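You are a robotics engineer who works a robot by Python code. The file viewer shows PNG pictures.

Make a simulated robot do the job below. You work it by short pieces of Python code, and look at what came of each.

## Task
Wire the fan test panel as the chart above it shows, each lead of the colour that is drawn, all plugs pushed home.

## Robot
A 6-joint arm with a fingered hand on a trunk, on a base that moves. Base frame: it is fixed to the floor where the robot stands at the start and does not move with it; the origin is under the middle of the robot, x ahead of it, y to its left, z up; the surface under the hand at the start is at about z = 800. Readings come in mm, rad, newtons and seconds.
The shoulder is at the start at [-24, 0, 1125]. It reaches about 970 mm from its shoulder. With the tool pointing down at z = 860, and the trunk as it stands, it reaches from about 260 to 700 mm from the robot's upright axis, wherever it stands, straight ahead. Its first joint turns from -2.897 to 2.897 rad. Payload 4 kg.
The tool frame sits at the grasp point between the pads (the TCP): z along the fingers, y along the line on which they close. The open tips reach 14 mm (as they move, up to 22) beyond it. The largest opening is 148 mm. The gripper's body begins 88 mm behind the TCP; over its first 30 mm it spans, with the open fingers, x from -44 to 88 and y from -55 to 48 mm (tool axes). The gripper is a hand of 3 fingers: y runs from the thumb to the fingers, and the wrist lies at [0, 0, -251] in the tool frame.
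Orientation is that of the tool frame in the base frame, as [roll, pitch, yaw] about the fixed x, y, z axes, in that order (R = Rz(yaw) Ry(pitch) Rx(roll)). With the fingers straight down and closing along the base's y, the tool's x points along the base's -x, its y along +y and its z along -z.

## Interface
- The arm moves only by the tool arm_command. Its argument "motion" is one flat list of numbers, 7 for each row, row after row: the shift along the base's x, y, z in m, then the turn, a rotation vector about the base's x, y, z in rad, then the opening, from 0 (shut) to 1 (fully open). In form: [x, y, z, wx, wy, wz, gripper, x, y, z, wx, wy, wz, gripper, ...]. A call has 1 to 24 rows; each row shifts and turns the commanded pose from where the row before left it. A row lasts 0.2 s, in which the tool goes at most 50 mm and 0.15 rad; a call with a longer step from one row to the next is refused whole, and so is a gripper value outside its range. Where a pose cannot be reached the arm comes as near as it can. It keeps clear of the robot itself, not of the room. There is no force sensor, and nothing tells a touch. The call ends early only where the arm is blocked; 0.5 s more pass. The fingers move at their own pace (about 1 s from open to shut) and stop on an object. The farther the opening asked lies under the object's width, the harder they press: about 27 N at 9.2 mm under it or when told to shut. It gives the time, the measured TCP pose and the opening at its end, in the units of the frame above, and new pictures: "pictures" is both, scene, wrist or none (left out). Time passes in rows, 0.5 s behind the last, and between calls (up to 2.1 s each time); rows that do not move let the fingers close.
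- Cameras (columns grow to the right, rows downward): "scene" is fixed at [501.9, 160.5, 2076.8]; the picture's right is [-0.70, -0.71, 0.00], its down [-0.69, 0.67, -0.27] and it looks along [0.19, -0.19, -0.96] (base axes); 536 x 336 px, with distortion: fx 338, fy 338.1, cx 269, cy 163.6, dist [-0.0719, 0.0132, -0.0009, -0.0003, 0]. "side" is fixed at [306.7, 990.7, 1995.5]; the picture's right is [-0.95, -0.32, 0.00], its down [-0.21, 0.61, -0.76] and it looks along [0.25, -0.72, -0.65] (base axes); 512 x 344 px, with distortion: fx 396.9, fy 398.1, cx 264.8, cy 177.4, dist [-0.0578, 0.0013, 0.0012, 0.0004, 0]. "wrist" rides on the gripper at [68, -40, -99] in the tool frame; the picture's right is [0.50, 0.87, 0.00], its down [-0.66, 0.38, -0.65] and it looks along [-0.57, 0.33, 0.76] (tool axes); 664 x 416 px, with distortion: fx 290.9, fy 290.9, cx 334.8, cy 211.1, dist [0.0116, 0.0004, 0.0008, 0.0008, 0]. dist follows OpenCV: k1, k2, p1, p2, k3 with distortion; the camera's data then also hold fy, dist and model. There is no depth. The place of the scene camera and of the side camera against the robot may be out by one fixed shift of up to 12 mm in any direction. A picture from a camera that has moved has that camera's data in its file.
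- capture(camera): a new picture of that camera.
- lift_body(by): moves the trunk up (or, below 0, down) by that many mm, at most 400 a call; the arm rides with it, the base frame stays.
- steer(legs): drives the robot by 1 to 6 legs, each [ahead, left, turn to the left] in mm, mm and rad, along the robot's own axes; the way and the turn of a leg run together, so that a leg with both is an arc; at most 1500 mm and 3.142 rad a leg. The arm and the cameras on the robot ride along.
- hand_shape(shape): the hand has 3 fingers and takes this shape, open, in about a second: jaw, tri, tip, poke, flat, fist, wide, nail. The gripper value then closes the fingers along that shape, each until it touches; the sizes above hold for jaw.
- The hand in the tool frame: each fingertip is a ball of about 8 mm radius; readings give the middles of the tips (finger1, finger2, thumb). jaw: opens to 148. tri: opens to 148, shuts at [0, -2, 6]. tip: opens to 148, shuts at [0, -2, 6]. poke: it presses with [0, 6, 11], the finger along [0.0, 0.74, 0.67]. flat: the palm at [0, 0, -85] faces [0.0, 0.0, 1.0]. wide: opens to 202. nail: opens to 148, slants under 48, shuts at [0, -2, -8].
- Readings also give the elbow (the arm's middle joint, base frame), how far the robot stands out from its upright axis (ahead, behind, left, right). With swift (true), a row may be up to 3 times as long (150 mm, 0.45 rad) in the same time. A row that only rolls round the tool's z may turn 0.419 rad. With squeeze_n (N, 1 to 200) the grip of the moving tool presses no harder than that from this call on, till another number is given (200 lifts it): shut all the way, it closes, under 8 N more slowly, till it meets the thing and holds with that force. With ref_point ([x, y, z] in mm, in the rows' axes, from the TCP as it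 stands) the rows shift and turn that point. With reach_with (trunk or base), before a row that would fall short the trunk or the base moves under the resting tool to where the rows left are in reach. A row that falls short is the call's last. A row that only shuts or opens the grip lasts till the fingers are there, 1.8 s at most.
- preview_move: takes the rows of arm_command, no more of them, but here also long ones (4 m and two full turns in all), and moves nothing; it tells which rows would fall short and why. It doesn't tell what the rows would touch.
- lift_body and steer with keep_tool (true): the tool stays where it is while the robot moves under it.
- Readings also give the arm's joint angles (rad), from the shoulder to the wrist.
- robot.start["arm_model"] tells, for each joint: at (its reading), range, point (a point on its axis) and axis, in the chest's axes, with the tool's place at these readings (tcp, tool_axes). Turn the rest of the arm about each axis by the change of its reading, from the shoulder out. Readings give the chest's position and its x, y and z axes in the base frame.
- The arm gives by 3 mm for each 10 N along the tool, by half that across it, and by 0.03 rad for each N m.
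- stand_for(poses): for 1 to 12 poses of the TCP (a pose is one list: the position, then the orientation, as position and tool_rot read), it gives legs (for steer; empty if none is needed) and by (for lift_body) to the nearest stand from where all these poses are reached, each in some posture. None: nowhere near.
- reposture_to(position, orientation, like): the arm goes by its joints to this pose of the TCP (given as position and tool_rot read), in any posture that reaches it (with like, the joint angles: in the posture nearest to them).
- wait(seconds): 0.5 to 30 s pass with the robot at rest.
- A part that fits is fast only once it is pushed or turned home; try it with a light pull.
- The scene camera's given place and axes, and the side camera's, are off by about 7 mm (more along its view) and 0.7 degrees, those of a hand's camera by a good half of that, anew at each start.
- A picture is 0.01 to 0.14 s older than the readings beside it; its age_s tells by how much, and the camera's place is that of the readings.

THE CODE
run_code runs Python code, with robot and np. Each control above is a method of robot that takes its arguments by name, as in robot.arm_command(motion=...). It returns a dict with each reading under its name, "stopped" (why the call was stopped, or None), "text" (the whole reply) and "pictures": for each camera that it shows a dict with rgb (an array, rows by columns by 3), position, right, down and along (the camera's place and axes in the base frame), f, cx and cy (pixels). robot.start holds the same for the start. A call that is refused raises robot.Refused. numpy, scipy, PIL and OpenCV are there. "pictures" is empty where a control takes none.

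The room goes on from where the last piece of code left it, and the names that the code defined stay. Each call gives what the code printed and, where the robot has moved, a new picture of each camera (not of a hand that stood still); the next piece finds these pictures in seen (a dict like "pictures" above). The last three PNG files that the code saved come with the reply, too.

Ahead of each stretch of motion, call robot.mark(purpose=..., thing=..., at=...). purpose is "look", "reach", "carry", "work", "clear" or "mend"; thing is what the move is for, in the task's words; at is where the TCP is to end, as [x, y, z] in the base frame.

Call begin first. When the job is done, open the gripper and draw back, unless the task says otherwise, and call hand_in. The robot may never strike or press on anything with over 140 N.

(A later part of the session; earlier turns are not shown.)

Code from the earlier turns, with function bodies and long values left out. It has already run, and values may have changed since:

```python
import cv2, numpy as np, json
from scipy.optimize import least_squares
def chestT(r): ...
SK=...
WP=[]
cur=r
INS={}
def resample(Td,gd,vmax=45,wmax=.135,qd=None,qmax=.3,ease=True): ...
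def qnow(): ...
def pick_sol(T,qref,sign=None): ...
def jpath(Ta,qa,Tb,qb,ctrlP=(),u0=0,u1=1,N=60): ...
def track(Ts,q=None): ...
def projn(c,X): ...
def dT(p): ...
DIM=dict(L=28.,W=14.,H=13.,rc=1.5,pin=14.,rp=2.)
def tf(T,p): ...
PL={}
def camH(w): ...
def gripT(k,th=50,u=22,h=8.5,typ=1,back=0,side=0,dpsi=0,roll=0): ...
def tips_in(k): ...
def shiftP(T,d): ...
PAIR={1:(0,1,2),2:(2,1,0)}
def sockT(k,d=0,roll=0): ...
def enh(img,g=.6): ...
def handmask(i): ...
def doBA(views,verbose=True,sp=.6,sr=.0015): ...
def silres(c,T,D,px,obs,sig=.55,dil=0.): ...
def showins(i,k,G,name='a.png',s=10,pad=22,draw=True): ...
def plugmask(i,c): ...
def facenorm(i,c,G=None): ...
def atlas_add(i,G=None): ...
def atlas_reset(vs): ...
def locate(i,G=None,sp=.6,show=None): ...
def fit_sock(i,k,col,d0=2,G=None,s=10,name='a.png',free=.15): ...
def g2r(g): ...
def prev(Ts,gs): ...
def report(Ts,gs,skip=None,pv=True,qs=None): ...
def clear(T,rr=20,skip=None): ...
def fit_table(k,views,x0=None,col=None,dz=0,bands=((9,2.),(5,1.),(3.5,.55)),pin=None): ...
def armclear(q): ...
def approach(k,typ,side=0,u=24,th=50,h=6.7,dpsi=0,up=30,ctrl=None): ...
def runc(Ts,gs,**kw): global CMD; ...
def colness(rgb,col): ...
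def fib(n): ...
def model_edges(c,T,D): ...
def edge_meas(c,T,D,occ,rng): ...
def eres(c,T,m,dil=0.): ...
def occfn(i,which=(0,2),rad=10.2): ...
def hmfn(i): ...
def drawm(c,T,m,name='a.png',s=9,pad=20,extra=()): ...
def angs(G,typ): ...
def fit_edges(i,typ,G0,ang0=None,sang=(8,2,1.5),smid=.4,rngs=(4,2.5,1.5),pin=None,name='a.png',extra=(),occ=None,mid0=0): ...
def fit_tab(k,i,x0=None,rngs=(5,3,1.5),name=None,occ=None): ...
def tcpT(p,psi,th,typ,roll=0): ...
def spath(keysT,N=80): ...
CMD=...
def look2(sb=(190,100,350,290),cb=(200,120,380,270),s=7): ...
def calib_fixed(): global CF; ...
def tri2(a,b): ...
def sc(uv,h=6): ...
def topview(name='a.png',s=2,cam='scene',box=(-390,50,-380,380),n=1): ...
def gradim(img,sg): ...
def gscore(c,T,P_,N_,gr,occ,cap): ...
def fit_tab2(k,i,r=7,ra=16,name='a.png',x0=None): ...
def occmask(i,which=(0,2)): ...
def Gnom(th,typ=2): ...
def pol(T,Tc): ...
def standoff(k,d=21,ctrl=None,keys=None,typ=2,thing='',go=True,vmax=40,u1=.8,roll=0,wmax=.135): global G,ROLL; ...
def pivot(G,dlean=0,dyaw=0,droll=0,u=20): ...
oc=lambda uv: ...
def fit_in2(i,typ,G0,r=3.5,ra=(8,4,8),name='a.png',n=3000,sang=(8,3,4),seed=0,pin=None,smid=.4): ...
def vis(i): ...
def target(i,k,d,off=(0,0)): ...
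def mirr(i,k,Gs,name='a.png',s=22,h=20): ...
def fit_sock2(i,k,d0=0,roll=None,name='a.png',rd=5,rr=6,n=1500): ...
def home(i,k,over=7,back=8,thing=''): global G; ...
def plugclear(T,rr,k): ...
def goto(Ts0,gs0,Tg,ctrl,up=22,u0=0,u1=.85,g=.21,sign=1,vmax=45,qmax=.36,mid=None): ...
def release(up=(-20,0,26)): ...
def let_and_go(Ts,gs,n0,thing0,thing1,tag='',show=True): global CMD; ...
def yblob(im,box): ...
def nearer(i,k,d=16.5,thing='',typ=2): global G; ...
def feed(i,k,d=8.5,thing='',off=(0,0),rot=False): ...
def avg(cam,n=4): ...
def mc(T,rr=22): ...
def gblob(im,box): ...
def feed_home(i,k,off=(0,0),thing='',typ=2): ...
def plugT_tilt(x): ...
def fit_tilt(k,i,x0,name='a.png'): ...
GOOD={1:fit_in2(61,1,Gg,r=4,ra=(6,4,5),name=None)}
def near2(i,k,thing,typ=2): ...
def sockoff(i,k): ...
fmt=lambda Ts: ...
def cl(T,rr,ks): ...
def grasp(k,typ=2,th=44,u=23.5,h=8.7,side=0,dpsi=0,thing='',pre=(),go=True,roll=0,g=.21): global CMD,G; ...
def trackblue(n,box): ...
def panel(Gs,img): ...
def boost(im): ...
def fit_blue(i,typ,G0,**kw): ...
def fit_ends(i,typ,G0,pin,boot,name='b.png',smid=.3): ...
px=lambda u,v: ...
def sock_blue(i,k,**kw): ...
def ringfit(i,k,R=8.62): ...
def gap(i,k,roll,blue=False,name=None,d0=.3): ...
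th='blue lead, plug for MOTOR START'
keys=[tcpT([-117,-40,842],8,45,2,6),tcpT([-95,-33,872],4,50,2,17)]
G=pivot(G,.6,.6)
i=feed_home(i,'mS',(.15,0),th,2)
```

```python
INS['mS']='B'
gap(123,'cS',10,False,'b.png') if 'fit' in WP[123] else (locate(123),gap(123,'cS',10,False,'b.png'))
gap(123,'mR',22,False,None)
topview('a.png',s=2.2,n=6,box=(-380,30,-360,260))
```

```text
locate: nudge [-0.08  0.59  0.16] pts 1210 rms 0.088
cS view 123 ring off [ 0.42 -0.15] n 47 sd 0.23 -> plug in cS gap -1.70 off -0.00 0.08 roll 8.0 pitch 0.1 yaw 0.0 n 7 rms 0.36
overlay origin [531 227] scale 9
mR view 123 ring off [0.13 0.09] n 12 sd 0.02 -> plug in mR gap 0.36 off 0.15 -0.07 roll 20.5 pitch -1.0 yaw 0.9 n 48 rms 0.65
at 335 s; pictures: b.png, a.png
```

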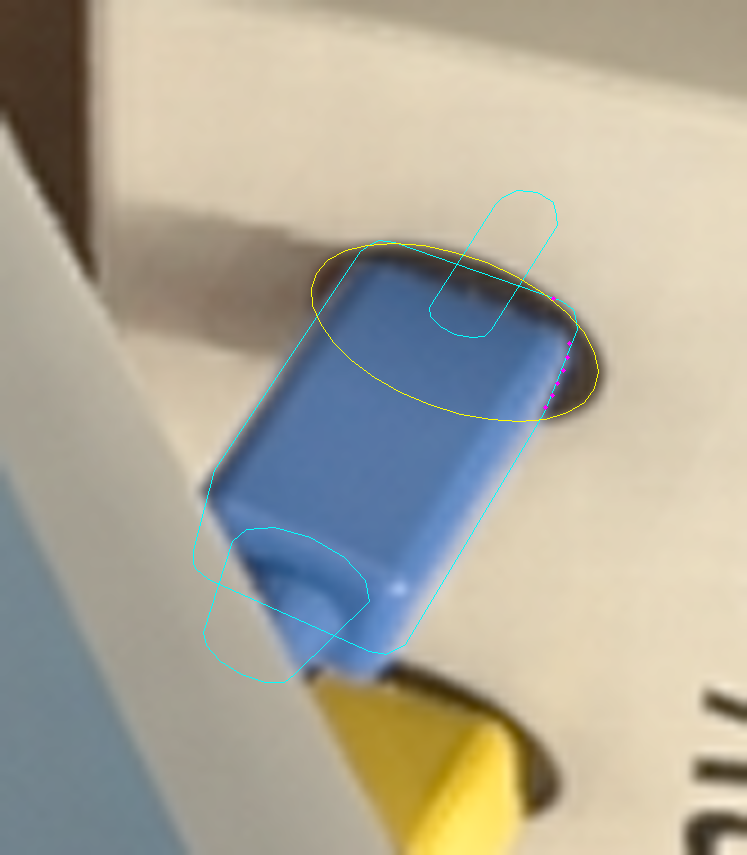

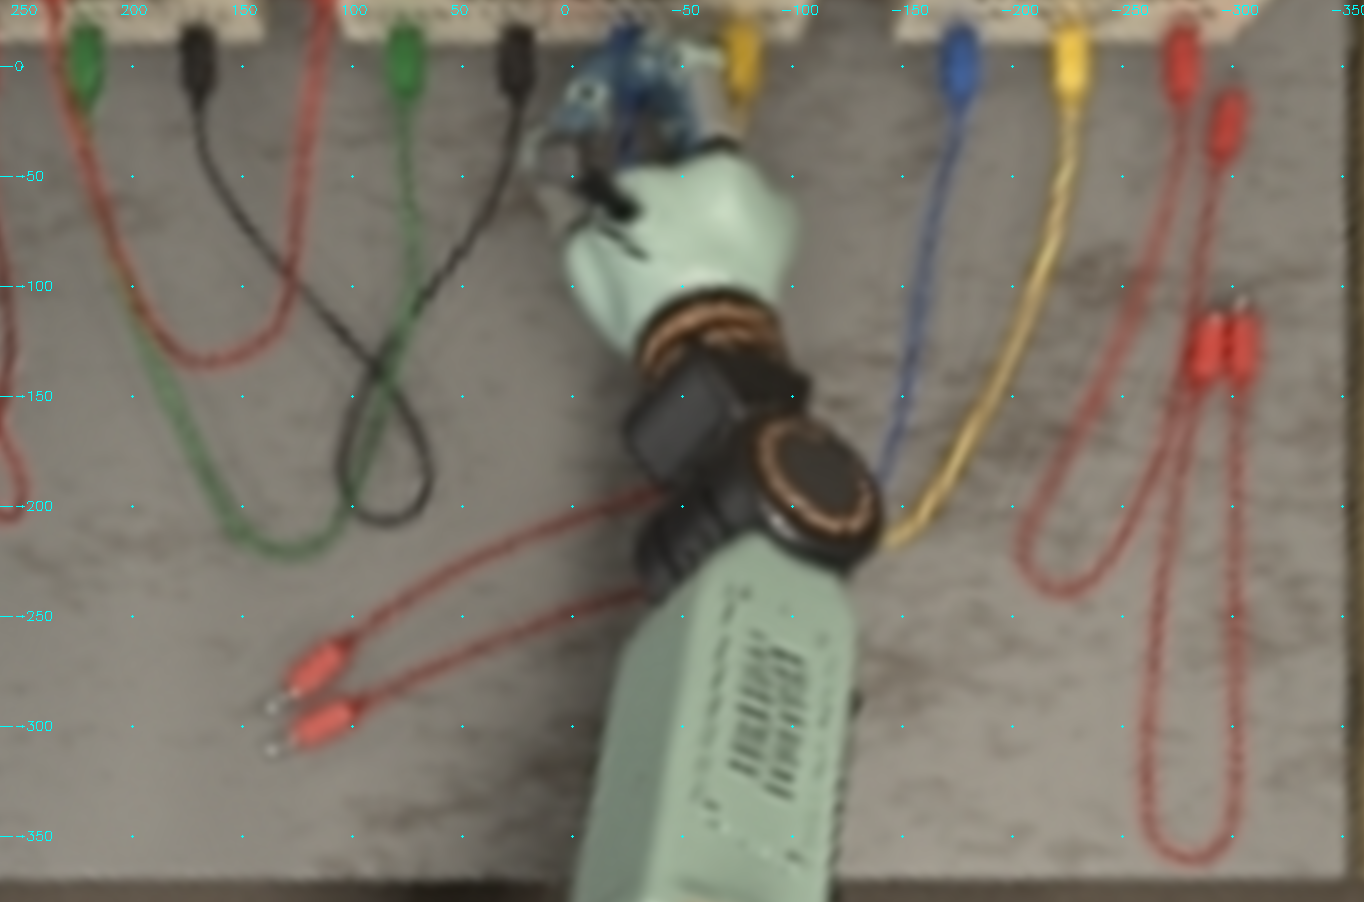

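```python
PL['R4a']=np.array([-285.,126.,132.]); PL['R4b']=np.array([-305.,127.,113.])
Tc=chestT(cur)
for t in (36,40,43):
    print(t,[pol(gripT('R4a',th=t,u=24,h=h,typ=2,dpsi=d,side=-3),Tc) for h,d in ((42,0),(24,0),(8.7,0),(8.7,-8))])
for k in ('LO','MI','MO','RI','RO'):
    print(k,[(r,pol(sockT(k,0,r)@np.linalg.inv(GOOD[2]),Tc)) for r in (-20,-10,0,10,20)])
Ts0,gs0=release(); gs0=[.14,.17,.19]
Tg=gripT('R4a',th=39,u=23.5,h=26,typ=2,back=8,dpsi=-3,side=-2)
def goto2(Ts0,gs0,Tg,ctrl,up=16,u0=0,u1=.96,g=.21,sign=1):
    Ta=Ts0[-1] if Ts0 else CMD; qa=track(Ts0)[-1] if Ts0 else qnow(); T1=shiftP(Tg,[0,0,up]); qb=pick_sol(T1,qa,sign)
    Td,qd=jpath(Ta,qa,T1,qb,ctrl,u0,u1)
    T2,_=resample(Td,np.zeros(len(Td)),vmax=45,wmax=.148,qd=qd,qmax=.36); T2+=[shiftP(Tg,[0,0,up*.35]),Tg]
    return list(Ts0)+T2,list(gs0)+[g]*len(T2)
Ts,gs=goto2(Ts0,gs0,Tg,[[-170,-45,950],[-265,60,940]])
print(fmt(Ts)); print([pol(T,Tc) for T in Ts]); report(Ts,gs)
print([armclear(q)[0] for q in track(Ts)[::3]])
```

```text
36 ['84/26/-82', '82/26/-83', '80/26/-84', '77/30/-80']
40 ['88/28/-83', '86/28/-84', '84/28/-85', '80/32/-82']
43 ['90/29/-84', '88/29/-85', '87/29/-86', '83/33/-83']
LO [(-20, '24/-70/114'), (-10, '18/-54/106'), (0, '12/-27/88'), (10, '11/16/53'), (20, '14/53/23')]
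MI [(-20, '12/-53/94'), (-10, '10/-7/56'), (0, '13/33/24'), (10, '19/55/10'), (20, '26/68/6')]
MO [(-20, '8/-25/65'), (-10, '11/25/22'), (0, '18/48/7'), (10, '25/61/3'), (20, '32/69/3')]
RI [(-20, '12/46/-10'), (-10, '20/54/-10'), (0, '28/60/-7'), (10, '36/65/-3'), (20, '43/70/1')]
RO [(-20, '17/55/-20'), (-10, '25/58/-14'), (0, '33/61/-9'), (10, '41/65/-4'), (20, '48/69/2')]
[[-24, -28, 878], [-30, -28, 879], [-50, -38, 903], [-74, -38, 912], [-103, -34, 921], [-125, -28, 926], [-144, -21, 929], [-161, -13, 931], [-175, -5, 931], [-188, 3, 930], [-200, 12, 929], [-210, 21, 927], [-220, 30, 924], [-228, 38, 920], [-236, 48, 915], [-244, 57, 910], [-250, 66, 903], [-256, 76, 895], [-261, 87, 884], [-264, 98, 869], [-266, 108, 855], [-266, 108, 844], [-266, 108, 839]]
['22/116/-38', '22/117/-39', '23/111/-33', '25/107/-35', '30/101/-39', '34/96/-42', '39/90/-45', '43/85/-49', '47/79/-52', '51/74/-55', '55/69/-58', '59/64/-61', '63/59/-64', '66/55/-66', '70/50/-69', '73/46/-72', '76/42/-74', '79/37/-77', '82/33/-79', '85/30/-81', '86/29/-82', '85/29/-83', '84/29/-83']
23 rows; q end [  4.  24.  88.  29.  84. -83.] max step [3. 4. 4. 6. 5. 5.] margin [141.  86.  30.  47.  29.  89.]
clear {'table': (20.7, 10, 22), 'low': (5.0, 0, 0), 'mC': (10.0, 22, 0), 'mR': (10.0, 12, 0), 'mS': (-4.1, 10, 0)}
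every row is in reach
[{1: 154.8, -1: 131.7}, {1: 200.1, -1: 163.9}, {1: 223.7, -1: 186.5}, {1: 239.8, -1: 203.7}, {1: 224.0, -1: 217.9}, {1: 179.9, -1: 209.9}, {1: 128.1, -1: 150.3}, {1: 99.7, -1: 118.1}]
at 335 s; pictures: scene, wrist, side
```

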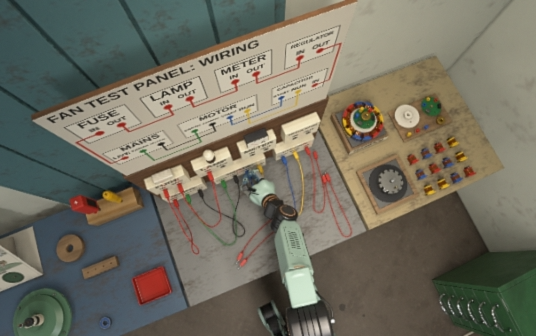

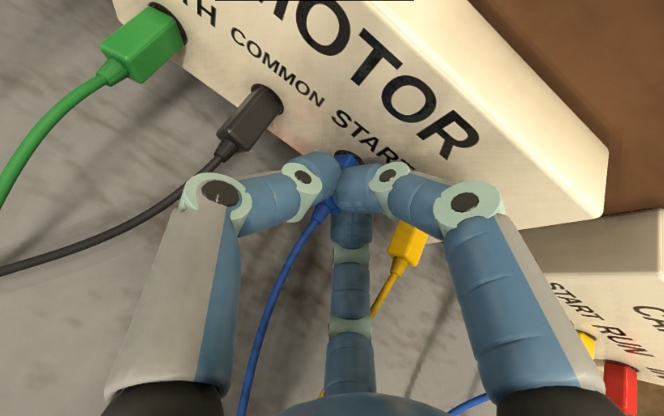

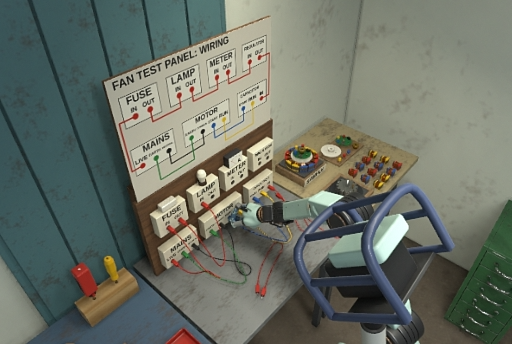

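```python
Tg=gripT('R4a',th=42,u=23.5,h=25,typ=2,back=8,dpsi=-3,side=-2)
Ts,gs=goto2(Ts0,gs0,Tg,[[-170,-45,950],[-265,60,940]],g=.2)
r=let_and_go(Ts,gs,3,'blue plug in MOTOR START','red lead, plug for METER IN','over R4a')
if r:
    j,i=r; locate(j); gap(j,'mS',24,False,None); locate(i); fit_tab2('R4b',i,8,16,name='b.png'); fit_tab2('R4a',i,8,16); print(PL['R4a'],tips_in('R4a'))
```

```text
after letting go {'table': (18.6, 10, 20), 'low': (25.8, 0, 0), 'mC': (34.8, 20, 0), 'mR': (16.3, 10, 0), 'mS': (19.2, 10, 0)}
23 rows; q end [  4.  26.  87.  30.  87. -84.] max step [3. 4. 4. 6. 5. 5.] margin [141.  86.  30.  47.  26.  88.]
clear {'table': (20.4, 10, 22), 'low': (5.0, 0, 0), 'mC': (10.0, 22, 0), 'mR': (10.0, 12, 0), 'mS': (-4.1, 10, 0)}
every row is in reach
view 128 t 337.1 TCP_P [-49.3 -38.2 902.4] err [ 0.7 -0.5 -0.9] [ 0.01 -0.51 -0.12] q [ 13.  13. 107. 113.  23. -35.] w 27.8 [[17.8, 10.6, 6.2], [-19.1, 10.9, 6.0], [-0.3, -22.0, 6.6]]
view 129 t 341.3 TCP_P [-265.   106.5  837.7] err [ 0.1 -0.8 -0.1] [0.46 0.3  0.32] q [  5.  26.  86.  30.  88. -84.] w 29.7 [[18.5, 12.2, 6.2], [-19.2, 11.0, 5.6], [0.2, -22.6, 6.2]]
locate: nudge [-0.75  0.5   0.87] pts 3192 rms 0.108
mS view 128 ring off [0.23 0.13] n 44 sd 0.08 -> plug in mS gap 0.26 off 0.13 -0.09 roll 24.2 pitch 0.3 yaw 0.1 n 39 rms 0.52
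few face points
score 0.68 [-305.5  124.2  117. ]
R4b [-305.4  124.8  116.4] n 64 rms 0.53
overlay origin [244  55] scale 7
score 0.55 [-284.6  126.4  132. ]
R4a [-284.   126.3  130.8] n 43 rms 0.51
overlay origin [256  91] scale 7
[-284.00005234  126.34606287  130.82130538] [[ -7.   -3.3  47.8]
 [-32.4 -20.4  25.7]
 [-31.   18.3  25.2]]
at 341 s; pictures: scene, wrist, side, b.png, a.png
```

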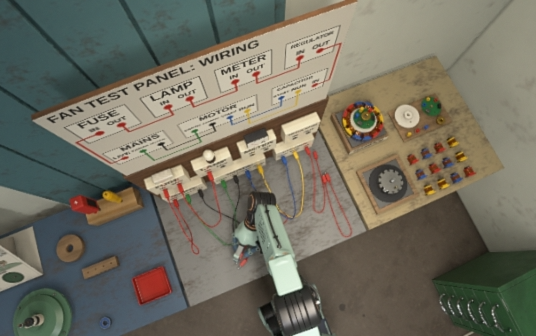

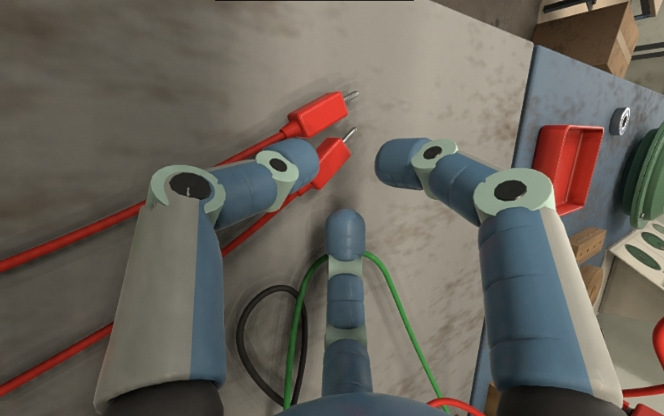

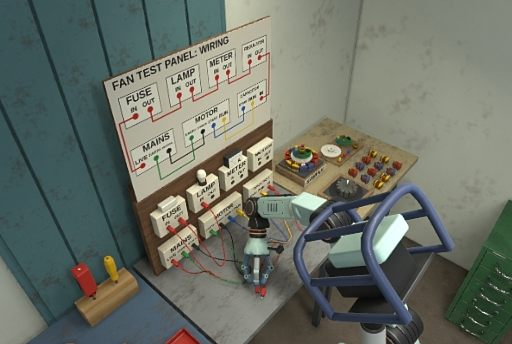

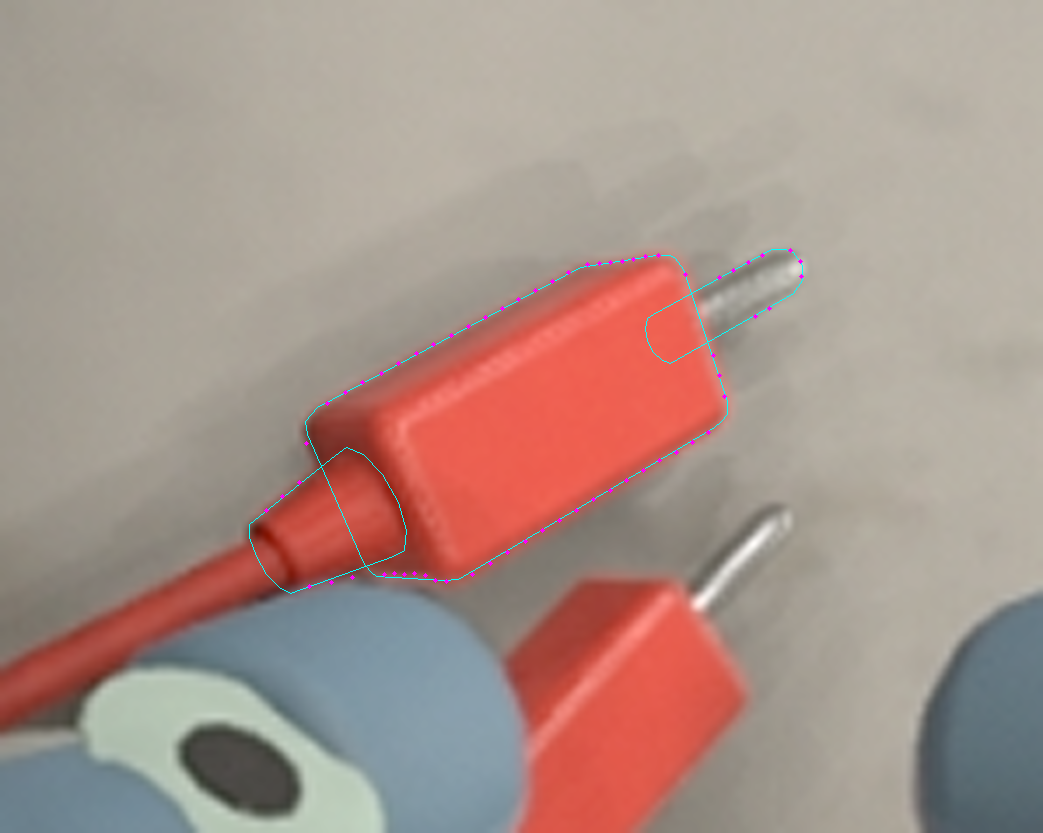

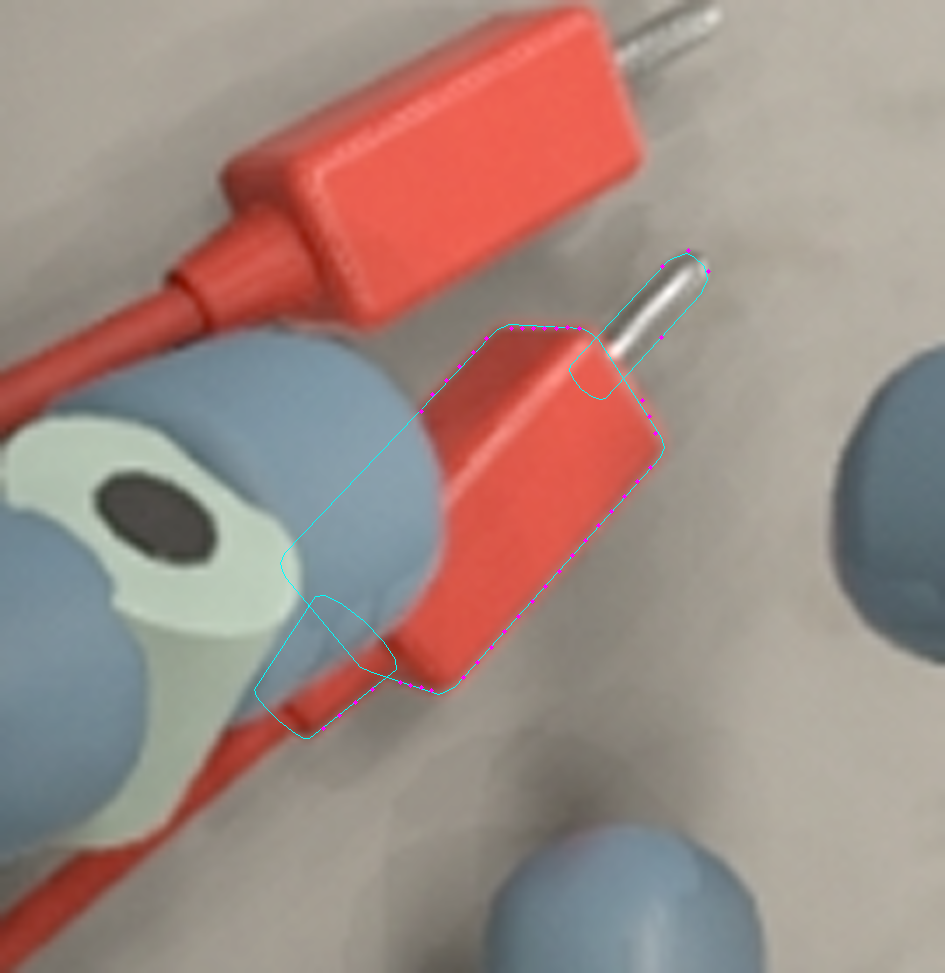

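```python
for side in (0,-2,-3.5):
    for dpsi in (-5,0,5):
        T=gripT('R4a',th=43,u=24,h=8.7,typ=2,dpsi=dpsi,side=side); print(side,dpsi,plugclear(T,21.5,'R4b'),plugclear(T,21.5,'R4a'))
th='red lead, plug for METER IN'
i=grasp('R4a',typ=2,th=43,u=24,h=8.7,side=-3,dpsi=0,thing=th,g=.2,pre=[gripT('R4a',th=43,u=25,h=18,typ=2,dpsi=0,side=-3)])
```

```text
0 -5 (-3.1, 20) (4.2, 10)
0 0 (-2.7, 20) (4.3, 10)
0 5 (-1.7, 20) (4.2, 20)
-2 -5 (-1.3, 20) (2.3, 20)
-2 0 (-0.9, 20) (2.3, 20)
-2 5 (-0.1, 20) (2.2, 20)
-3.5 -5 (0.1, 20) (0.8, 20)
-3.5 0 (0.6, 20) (0.8, 20)
-3.5 5 (1.2, 20) (0.7, 20)
6 rows; q end [  3.  27.  88.  30.  85. -85.] max step [1. 1. 1. 0. 1. 1.] margin [160.  91.  59. 134.  28.  87.]
clear {'table': (0.7, 10, 3)}
every row is in reach
view 130 t 343.0 TCP_P [-268.2  113.2  818.8] err [ 0.7 -0.8  2.1] [0.44 0.37 0.04] q [  4.  28.  87.  30.  86. -86.] w 19.6 [[2.5, 2.6, -2.5], [-10.6, 8.3, 3.2], [0.0, -12.2, 3.6]]
[[-19.5  -4.4  22.7]
 [-21.9 -15.8  12.7]
 [-22.3   7.2  11.7]]
score 0.48 [42.8  3.  -0.8]
in hand: lean,roll,yaw [45.   1.4  1.5] tips in plug [[-19.7, 0.0, 15.5], [-21.4, -11.3, 5.2], [-22.5, 11.8, 4.7]] pin tip [13.04 10.14 32.27] n 33 rms 0.48
overlay origin [285 124] scale 9
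at 343 s; pictures: scene, wrist, side, a.png
```

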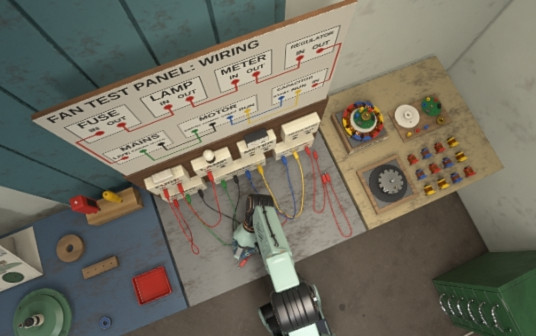

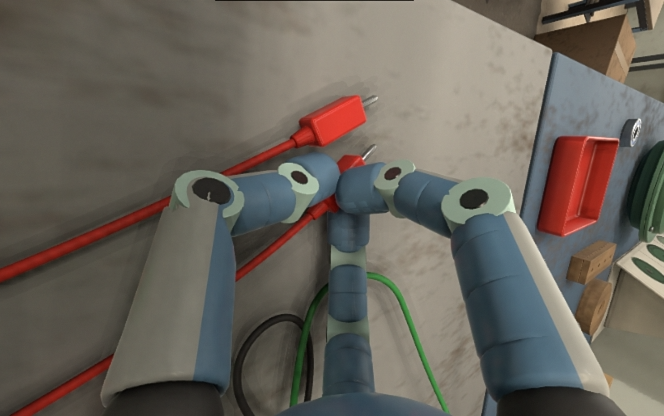

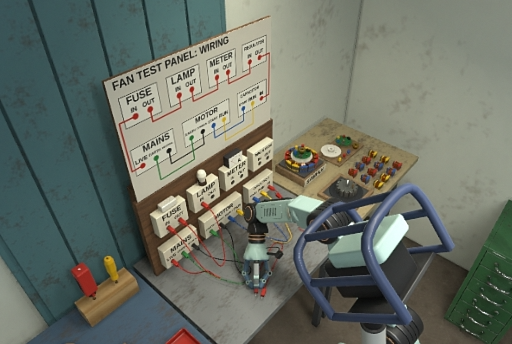

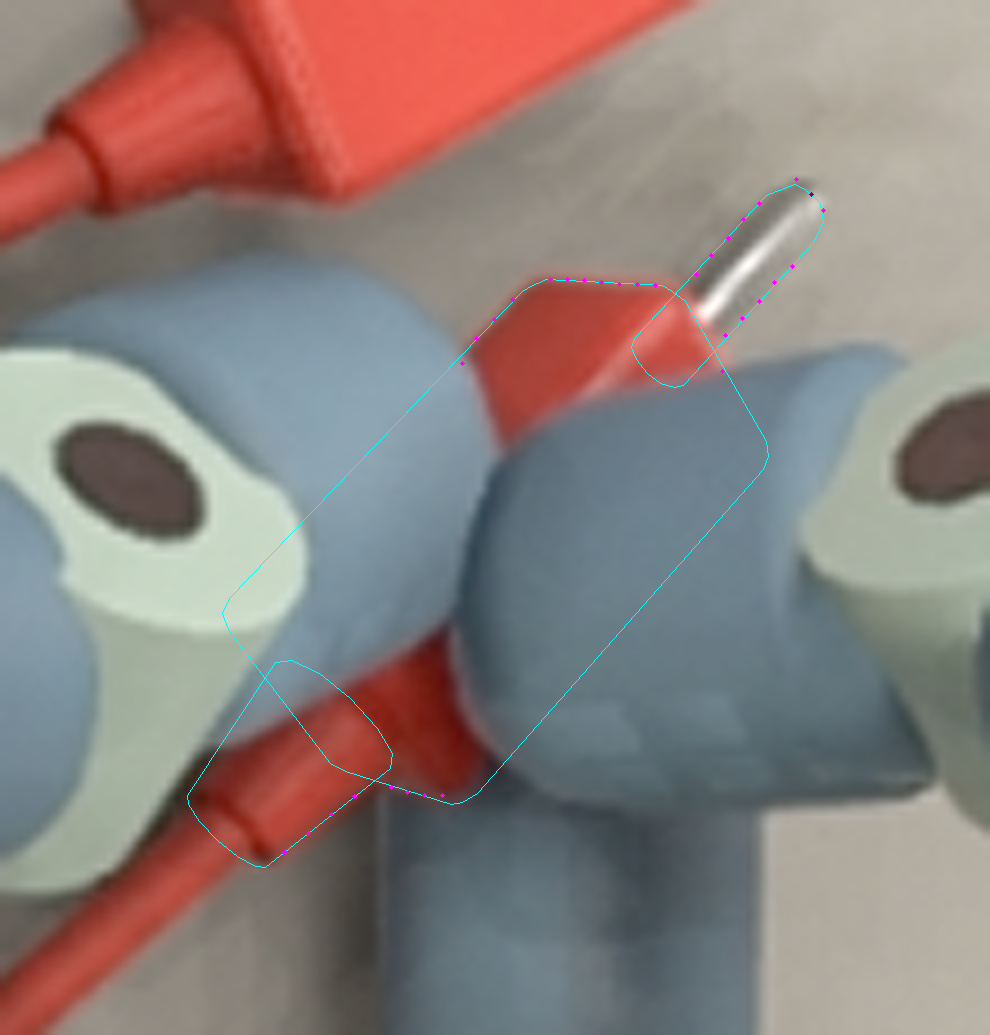

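```python
G=pivot(G,+9,-1)
keys=[tcpT([-269,119,850],127,42,2),tcpT([-266,132,955],110,40,2),tcpT([-255,120,1075],80,42,2),tcpT([-218,35,1100],42,47,2,4),tcpT([-130,-45,1062],10,52,2,10)]
print([pol(T,Tc) for T in keys])
i=standoff('MI',d=21,keys=keys,typ=2,thing=th,roll=12,vmax=42,wmax=.148)
if i: sockoff(i,'MI')
```

```text
['86/31/-82', '86/37/-64', '82/45/-37', '66/52/-17', '39/58/0']
at home {'table': (218.1, 12), 'low': (91.4, 10), 'up': (2.8, 0), 'board': (38.8, 0), 'right': (308.5, 14), 'cI': (211.5, 14), 'mC': (162.0, 22), 'cR': (181.2, 14), 'neut': (238.5, 23), 'earth': (274.5, 24), 'mE': (181.4, 22), 'live': (313.4, 24), 'FI': (247.7, 24), 'FO': (200.3, 24), 'LI': (100.7, 24), 'mR': (143.3, 12), 'cS': (159.4, 14), 'mS': (149.9, 10)} 29/56/11
21 rows; q end [16.  6. 92. 59. 29.  7.] max step [3. 5. 4. 2. 8. 8.] margin [141.  73.  44. 104.  28.  89.]
clear {'table': (24.6, 10, 0), 'up': (23.8, 0, 20)}
every row is in reach
view 131 t 347.7 TCP_P [ -43.1  -57.5 1038.7] err [ 0.1 -0.2 -0.6] [-0.08 -0.44  0.03] q [16.  6. 92. 60. 29.  6.] w 19.5 [[5.1, 2.4, 1.5], [-11.3, 6.9, 3.1], [0.3, -12.8, 3.5]]
score 0.47 [52.4  0.9  1.2]
in hand: lean,roll,yaw [52.7 -1.7  1.1] tips in plug [[-16.6, 1.3, 13.4], [-22.3, -11.2, 3.3], [-22.3, 11.6, 2.6]] pin tip [11.11  7.57 34.01] n 27 rms 0.63
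overlay origin [287 123] scale 9
locate: nudge [0.22 0.45 0.78] pts 4003 rms 0.113
overlay origin [285 104] scale 10
plug face vs socket [-21.39   1.38   2.22] pin tip [-7.4   1.7   2.68] roll,pitch,yaw [14.8 -1.9  1.3]
at 348 s; pictures: scene, wrist, side, b.png, a.png
```

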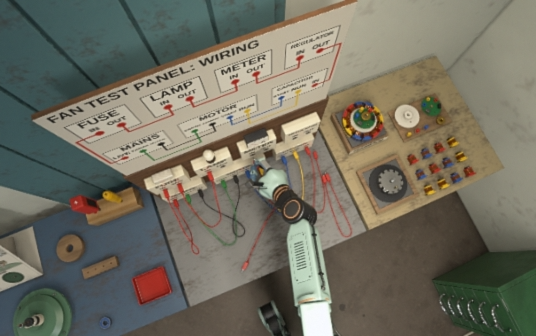

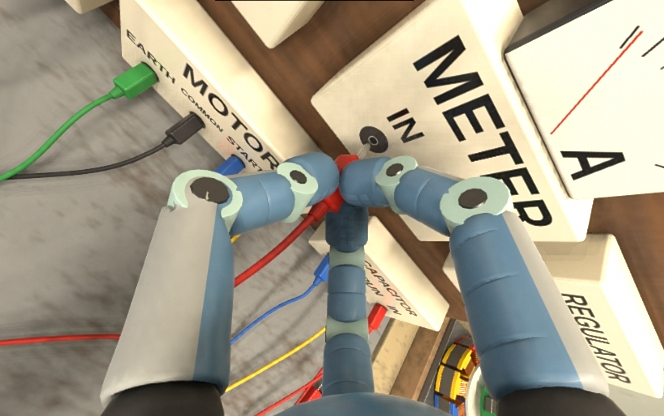

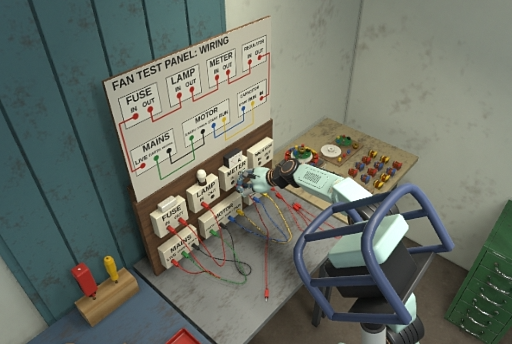

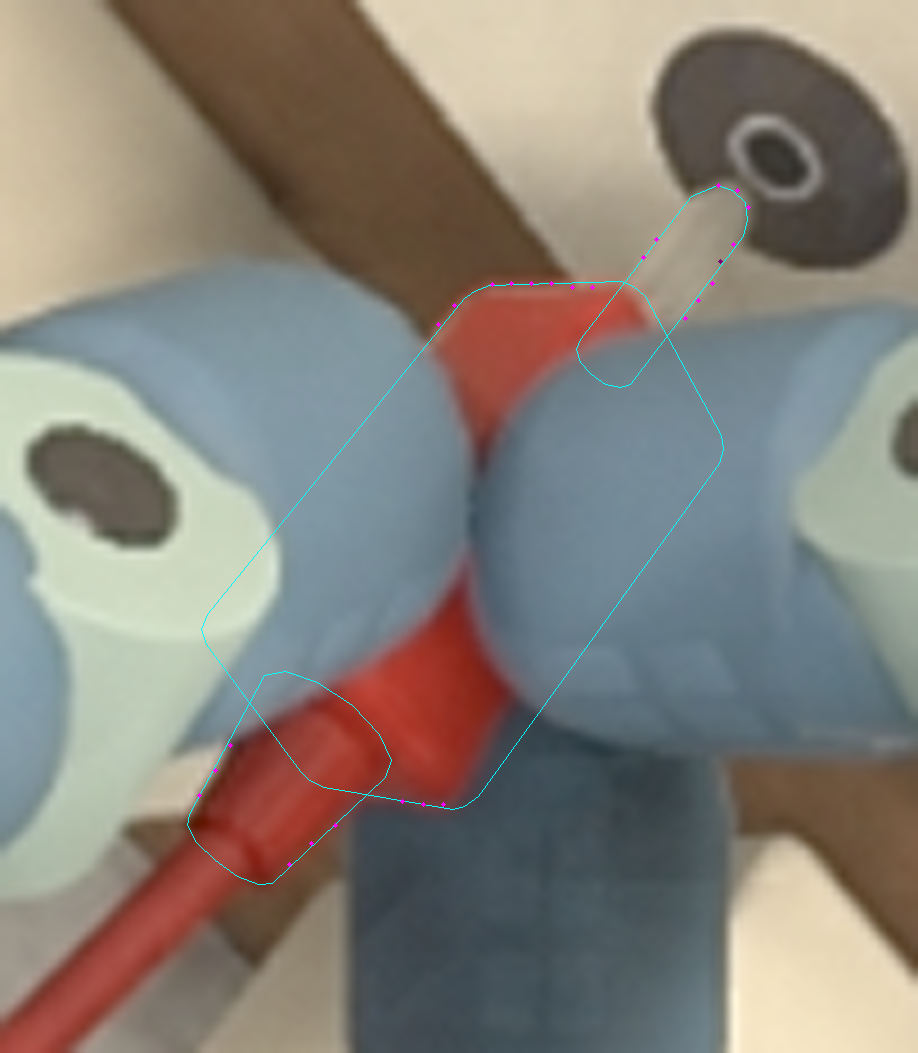

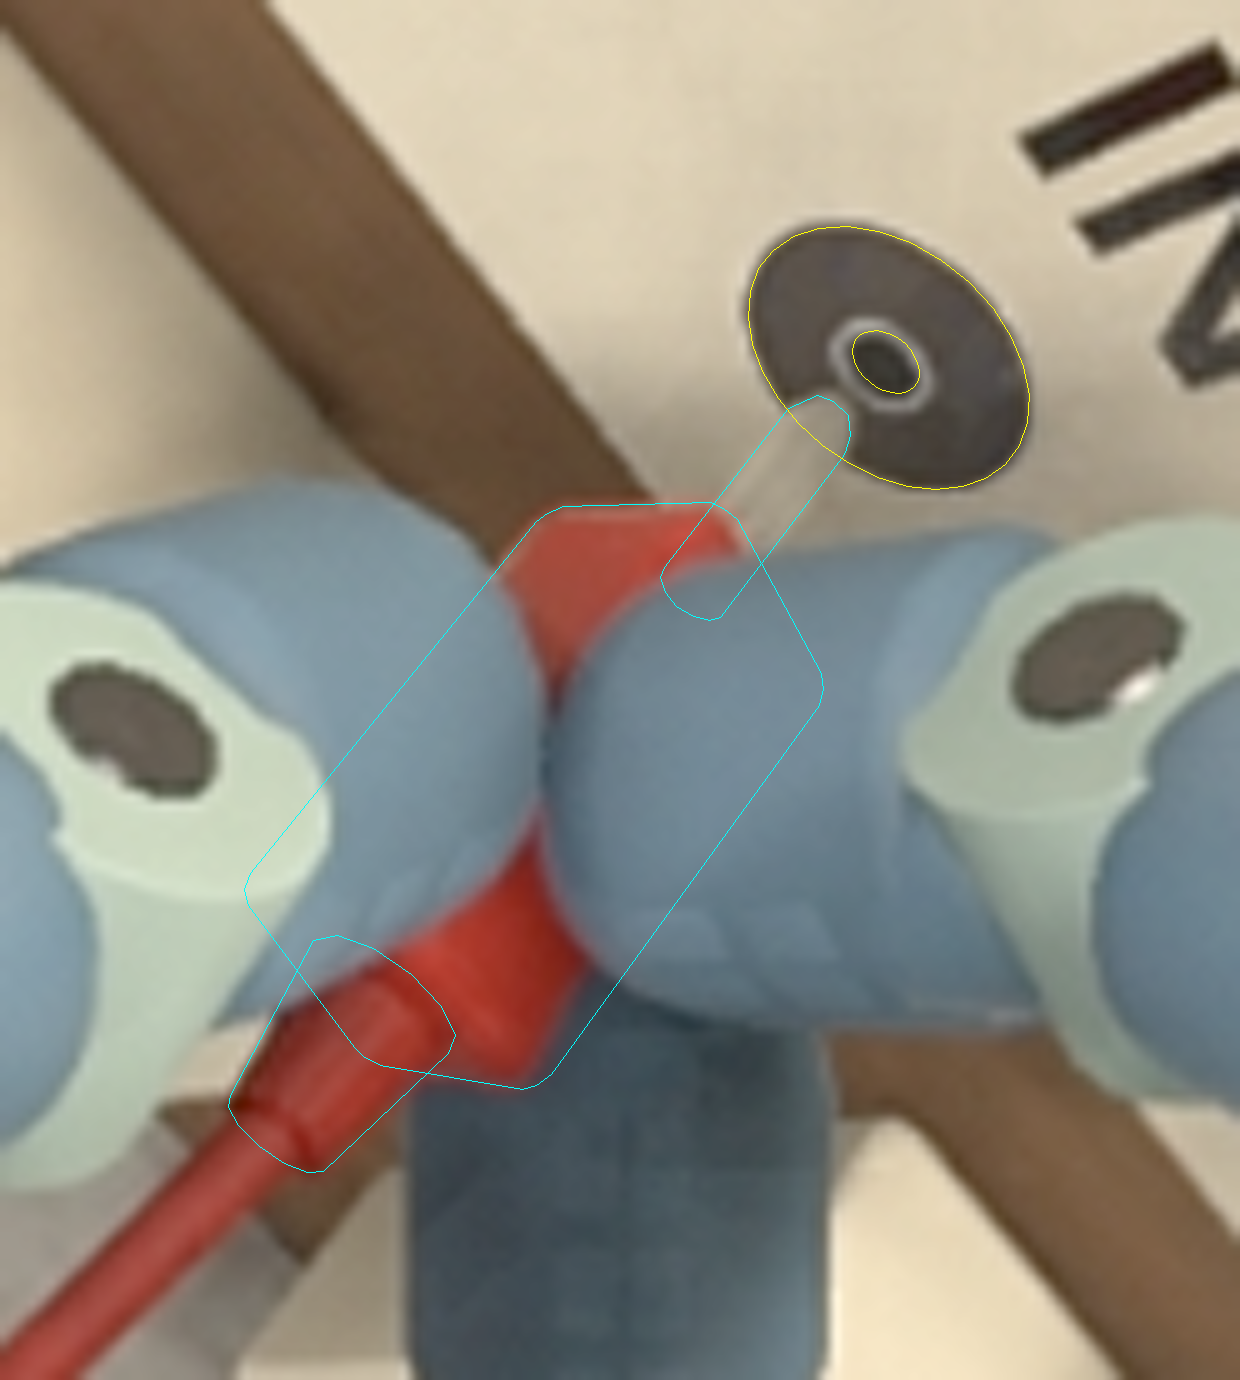

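```python
print(np.round(np.array(ringfit(i,'MI')[:2])-SK['MI'],2))
G=pivot(G,1.3,.6); Gp=G.copy()
i=near2(i,'MI',th,2); print(np.round(np.array(ringfit(i,'MI')[:2])-SK['MI'],2))
```

```text
[0.   0.01]
2 rows; q end [14.  6. 91. 50. 25. 15.] max step [1. 0. 1. 5. 2. 5.] margin [149.  90.  56. 109.  88. 157.]
clear {'up': (18.8, 0, 1)}
every row is in reach
view 132 t 348.6 TCP_P [ -37.2  -58.4 1037.5] err [ 1.1 -0.7 -0.4] [ 0.04 -0.58  0.08] q [14.  6. 92. 52. 25. 13.] w 18.9 [[1.0, 1.0, -0.5], [-11.3, 6.9, 3.1], [-0.3, -12.6, 4.5]]
locate: nudge [-0.2   1.21 -0.04] pts 3946 rms 0.113
score 0.44 [53.1 -3.3 -0.1]
in hand: lean,roll,yaw [50.6  4.8 -2.1] tips in plug [[-20.4, -0.4, 13.8], [-22.9, -10.8, 4.6], [-21.2, 11.5, 5.4]] pin tip [10.85  6.16 34.88] n 26 rms 0.74
overlay origin [291 114] scale 9
plug face vs socket [-15.76   0.6   -1.76] pin tip [-1.8   1.07 -0.83] roll,pitch,yaw [ 5.4 -3.8  1.9]
with the earlier fit [-1.94  0.28 -0.47]
[ 0.03 -0.01]
at 349 s; pictures: scene, wrist, side, a.png, b.png
```

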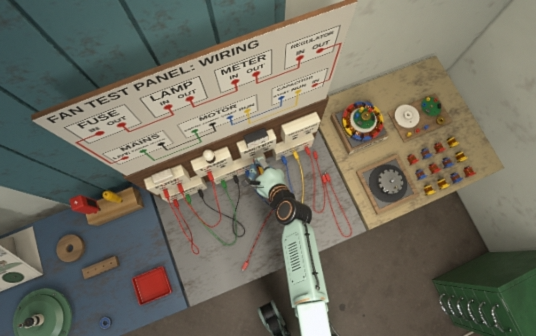

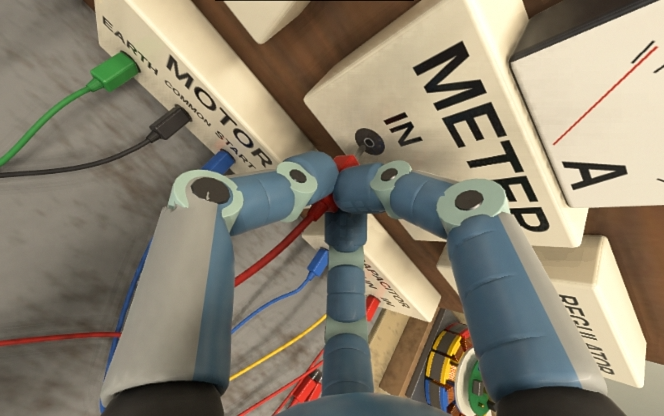

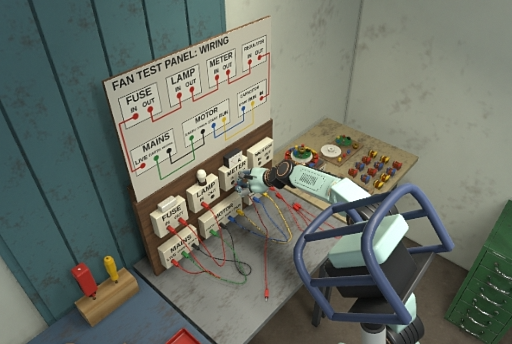

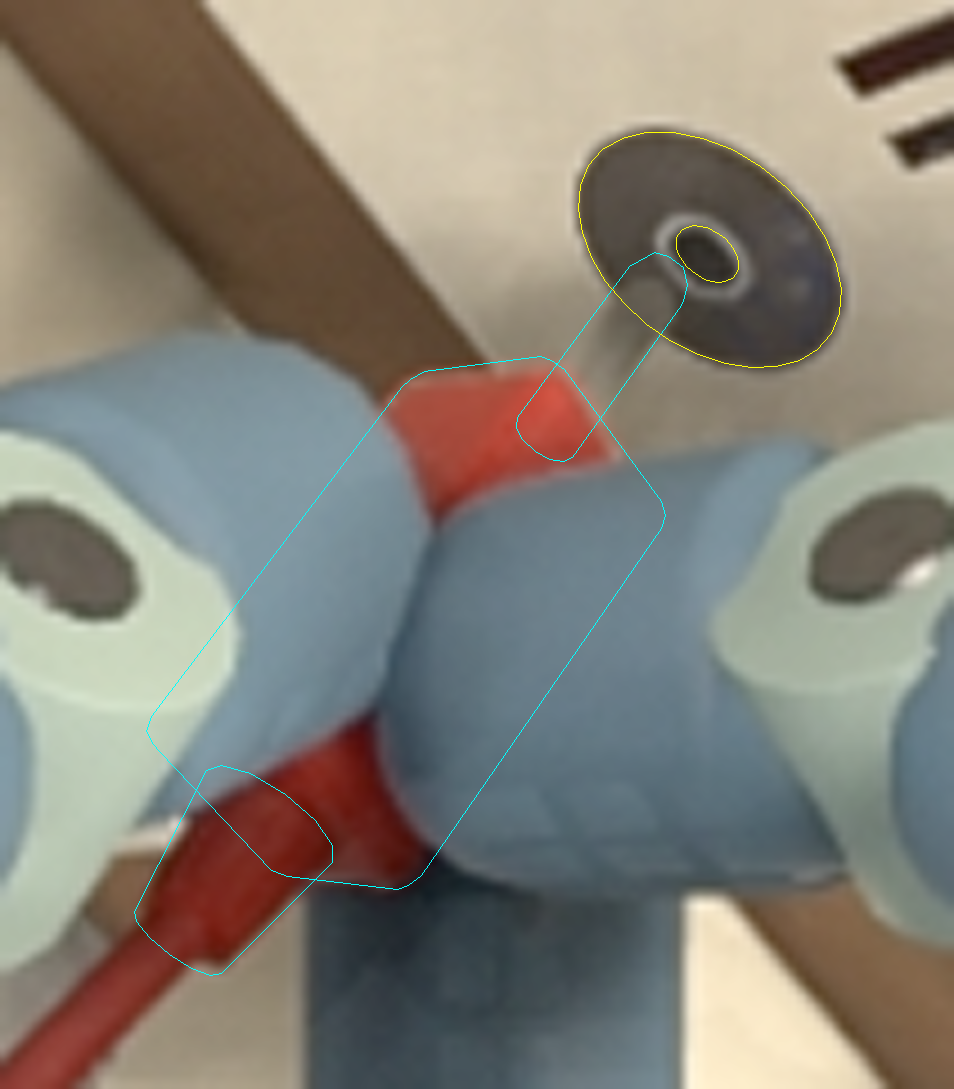

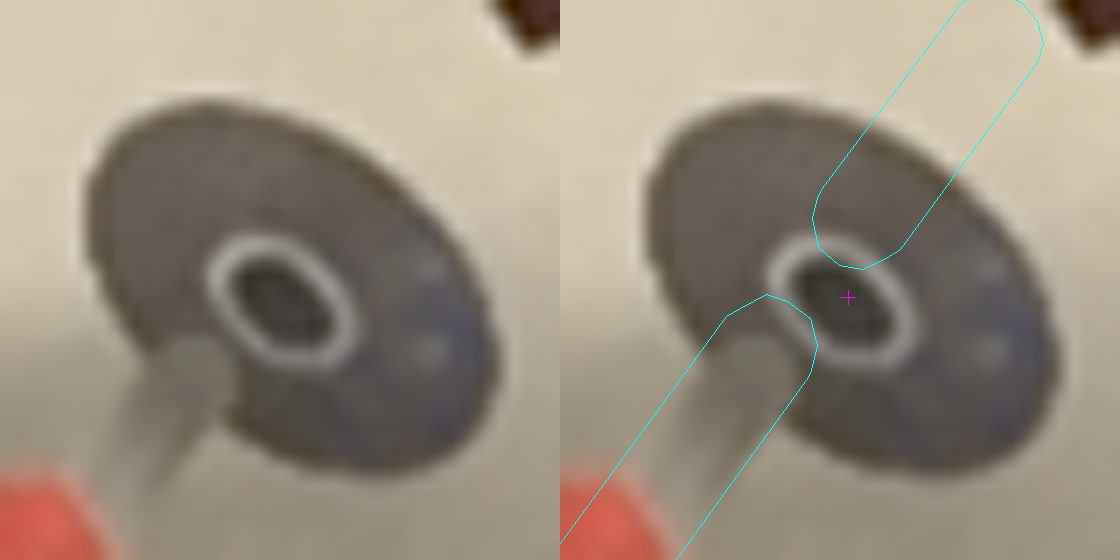

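```python
def freshen(i,n=6):
    im=np.mean([robot.capture(camera='wrist')['pictures']['wrist']['rgb'].astype(float) for _ in range(n)],0).astype(np.uint8)
    WP[i]['cam']['rgb']=im
    if 'fit' in WP[i]: WP[i]['fit']['rgb']=im
    return im
def fit_ends(i,typ,G0,pin,boot,name='b.png',smid=.3,rear=False):
    w=WP[i]; c=camH(w); tips=np.array(w['r']['fingertips']); mid=(tips[PAIR[typ][0]]+tips[PAIR[typ][1]])/2; G=G0; occ=occmask(i); o1=occfn(i)
    oc=lambda uv:o1(uv)|occ[np.clip(uv[:,1],0,415).astype(int),np.clip(uv[:,0],0,663).astype(int)]|((uv[:,1]>195)&(uv[:,0]>328)&(not rear))
    for rng in (0,2,1.5,1.5):
        m=edge_meas(c,G,DIM,oc,rng) if rng else None
        def f(x):
            T=G@dT(x); a=angs(T,typ)
            return np.concatenate([eres(c,T,m) if m else x[:3]/3,[tf(np.linalg.inv(T),mid)[1]/smid,a[1]/2,a[2]/3],(projn(c,tf(T,[DIM['pin']-1.85,0,0]))-pin)/.4,(projn(c,tf(T,[-DIM['L']-DIM['Lr'],0,0]))-boot)/.5])
        s=least_squares(f,np.zeros(6),x_scale=[1,1,1,.03,.03,.03]); G=G@dT(s.x)
    print('lean,roll,yaw',np.round(angs(G,typ),1),np.round(tf(np.linalg.inv(G),tips),1).tolist(),'res',np.round(s.fun[-7:],1),'n',len(m['w']))
    if name: drawm(c,G,m,name)
    return G
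freshen(i)
G1=fit_ends(i,2,pivot(Gp,3,0),np.array([362.3,147.3]),np.array([310.8,216.6]),rear=True); showins(i,'MI',G1,s=9,pad=14)
G2=fit_in2(i,2,G1,r=1.2,ra=(3,3,3),name=None,n=1500); E=np.linalg.inv(sockT('MI'))@vis(i)@G2; print(np.round(tf(E,[14,0,0]),2))
```

```text
lean,roll,yaw [54.4 -1.2  1. ] [[-21.0, 0.4, 12.7], [-22.4, -11.1, 4.6], [-21.7, 11.3, 3.1]] res [ 0.4 -0.6  0.3  0.3  0.2  0.2  1.1] n 27
overlay origin [285 123] scale 9
overlay origin [291 114] scale 9
plug face vs socket [-16.05   0.23  -2.11] pin tip [-2.05  0.14 -2.19] roll,pitch,yaw [11.5  0.3 -0.4]
score 0.43 [55.6  0.7  1.4]
in hand: lean,roll,yaw [55.8 -3.5  1.7] tips in plug [[-21.3, 0.8, 12.7], [-22.3, -11.0, 5.0], [-21.9, 11.4, 2.6]] pin tip [ 8.47  6.55 35.84] n 24 rms 0.67
[-2.1  -0.06 -3.14]
at 349 s; pictures: b.png, a.png
```

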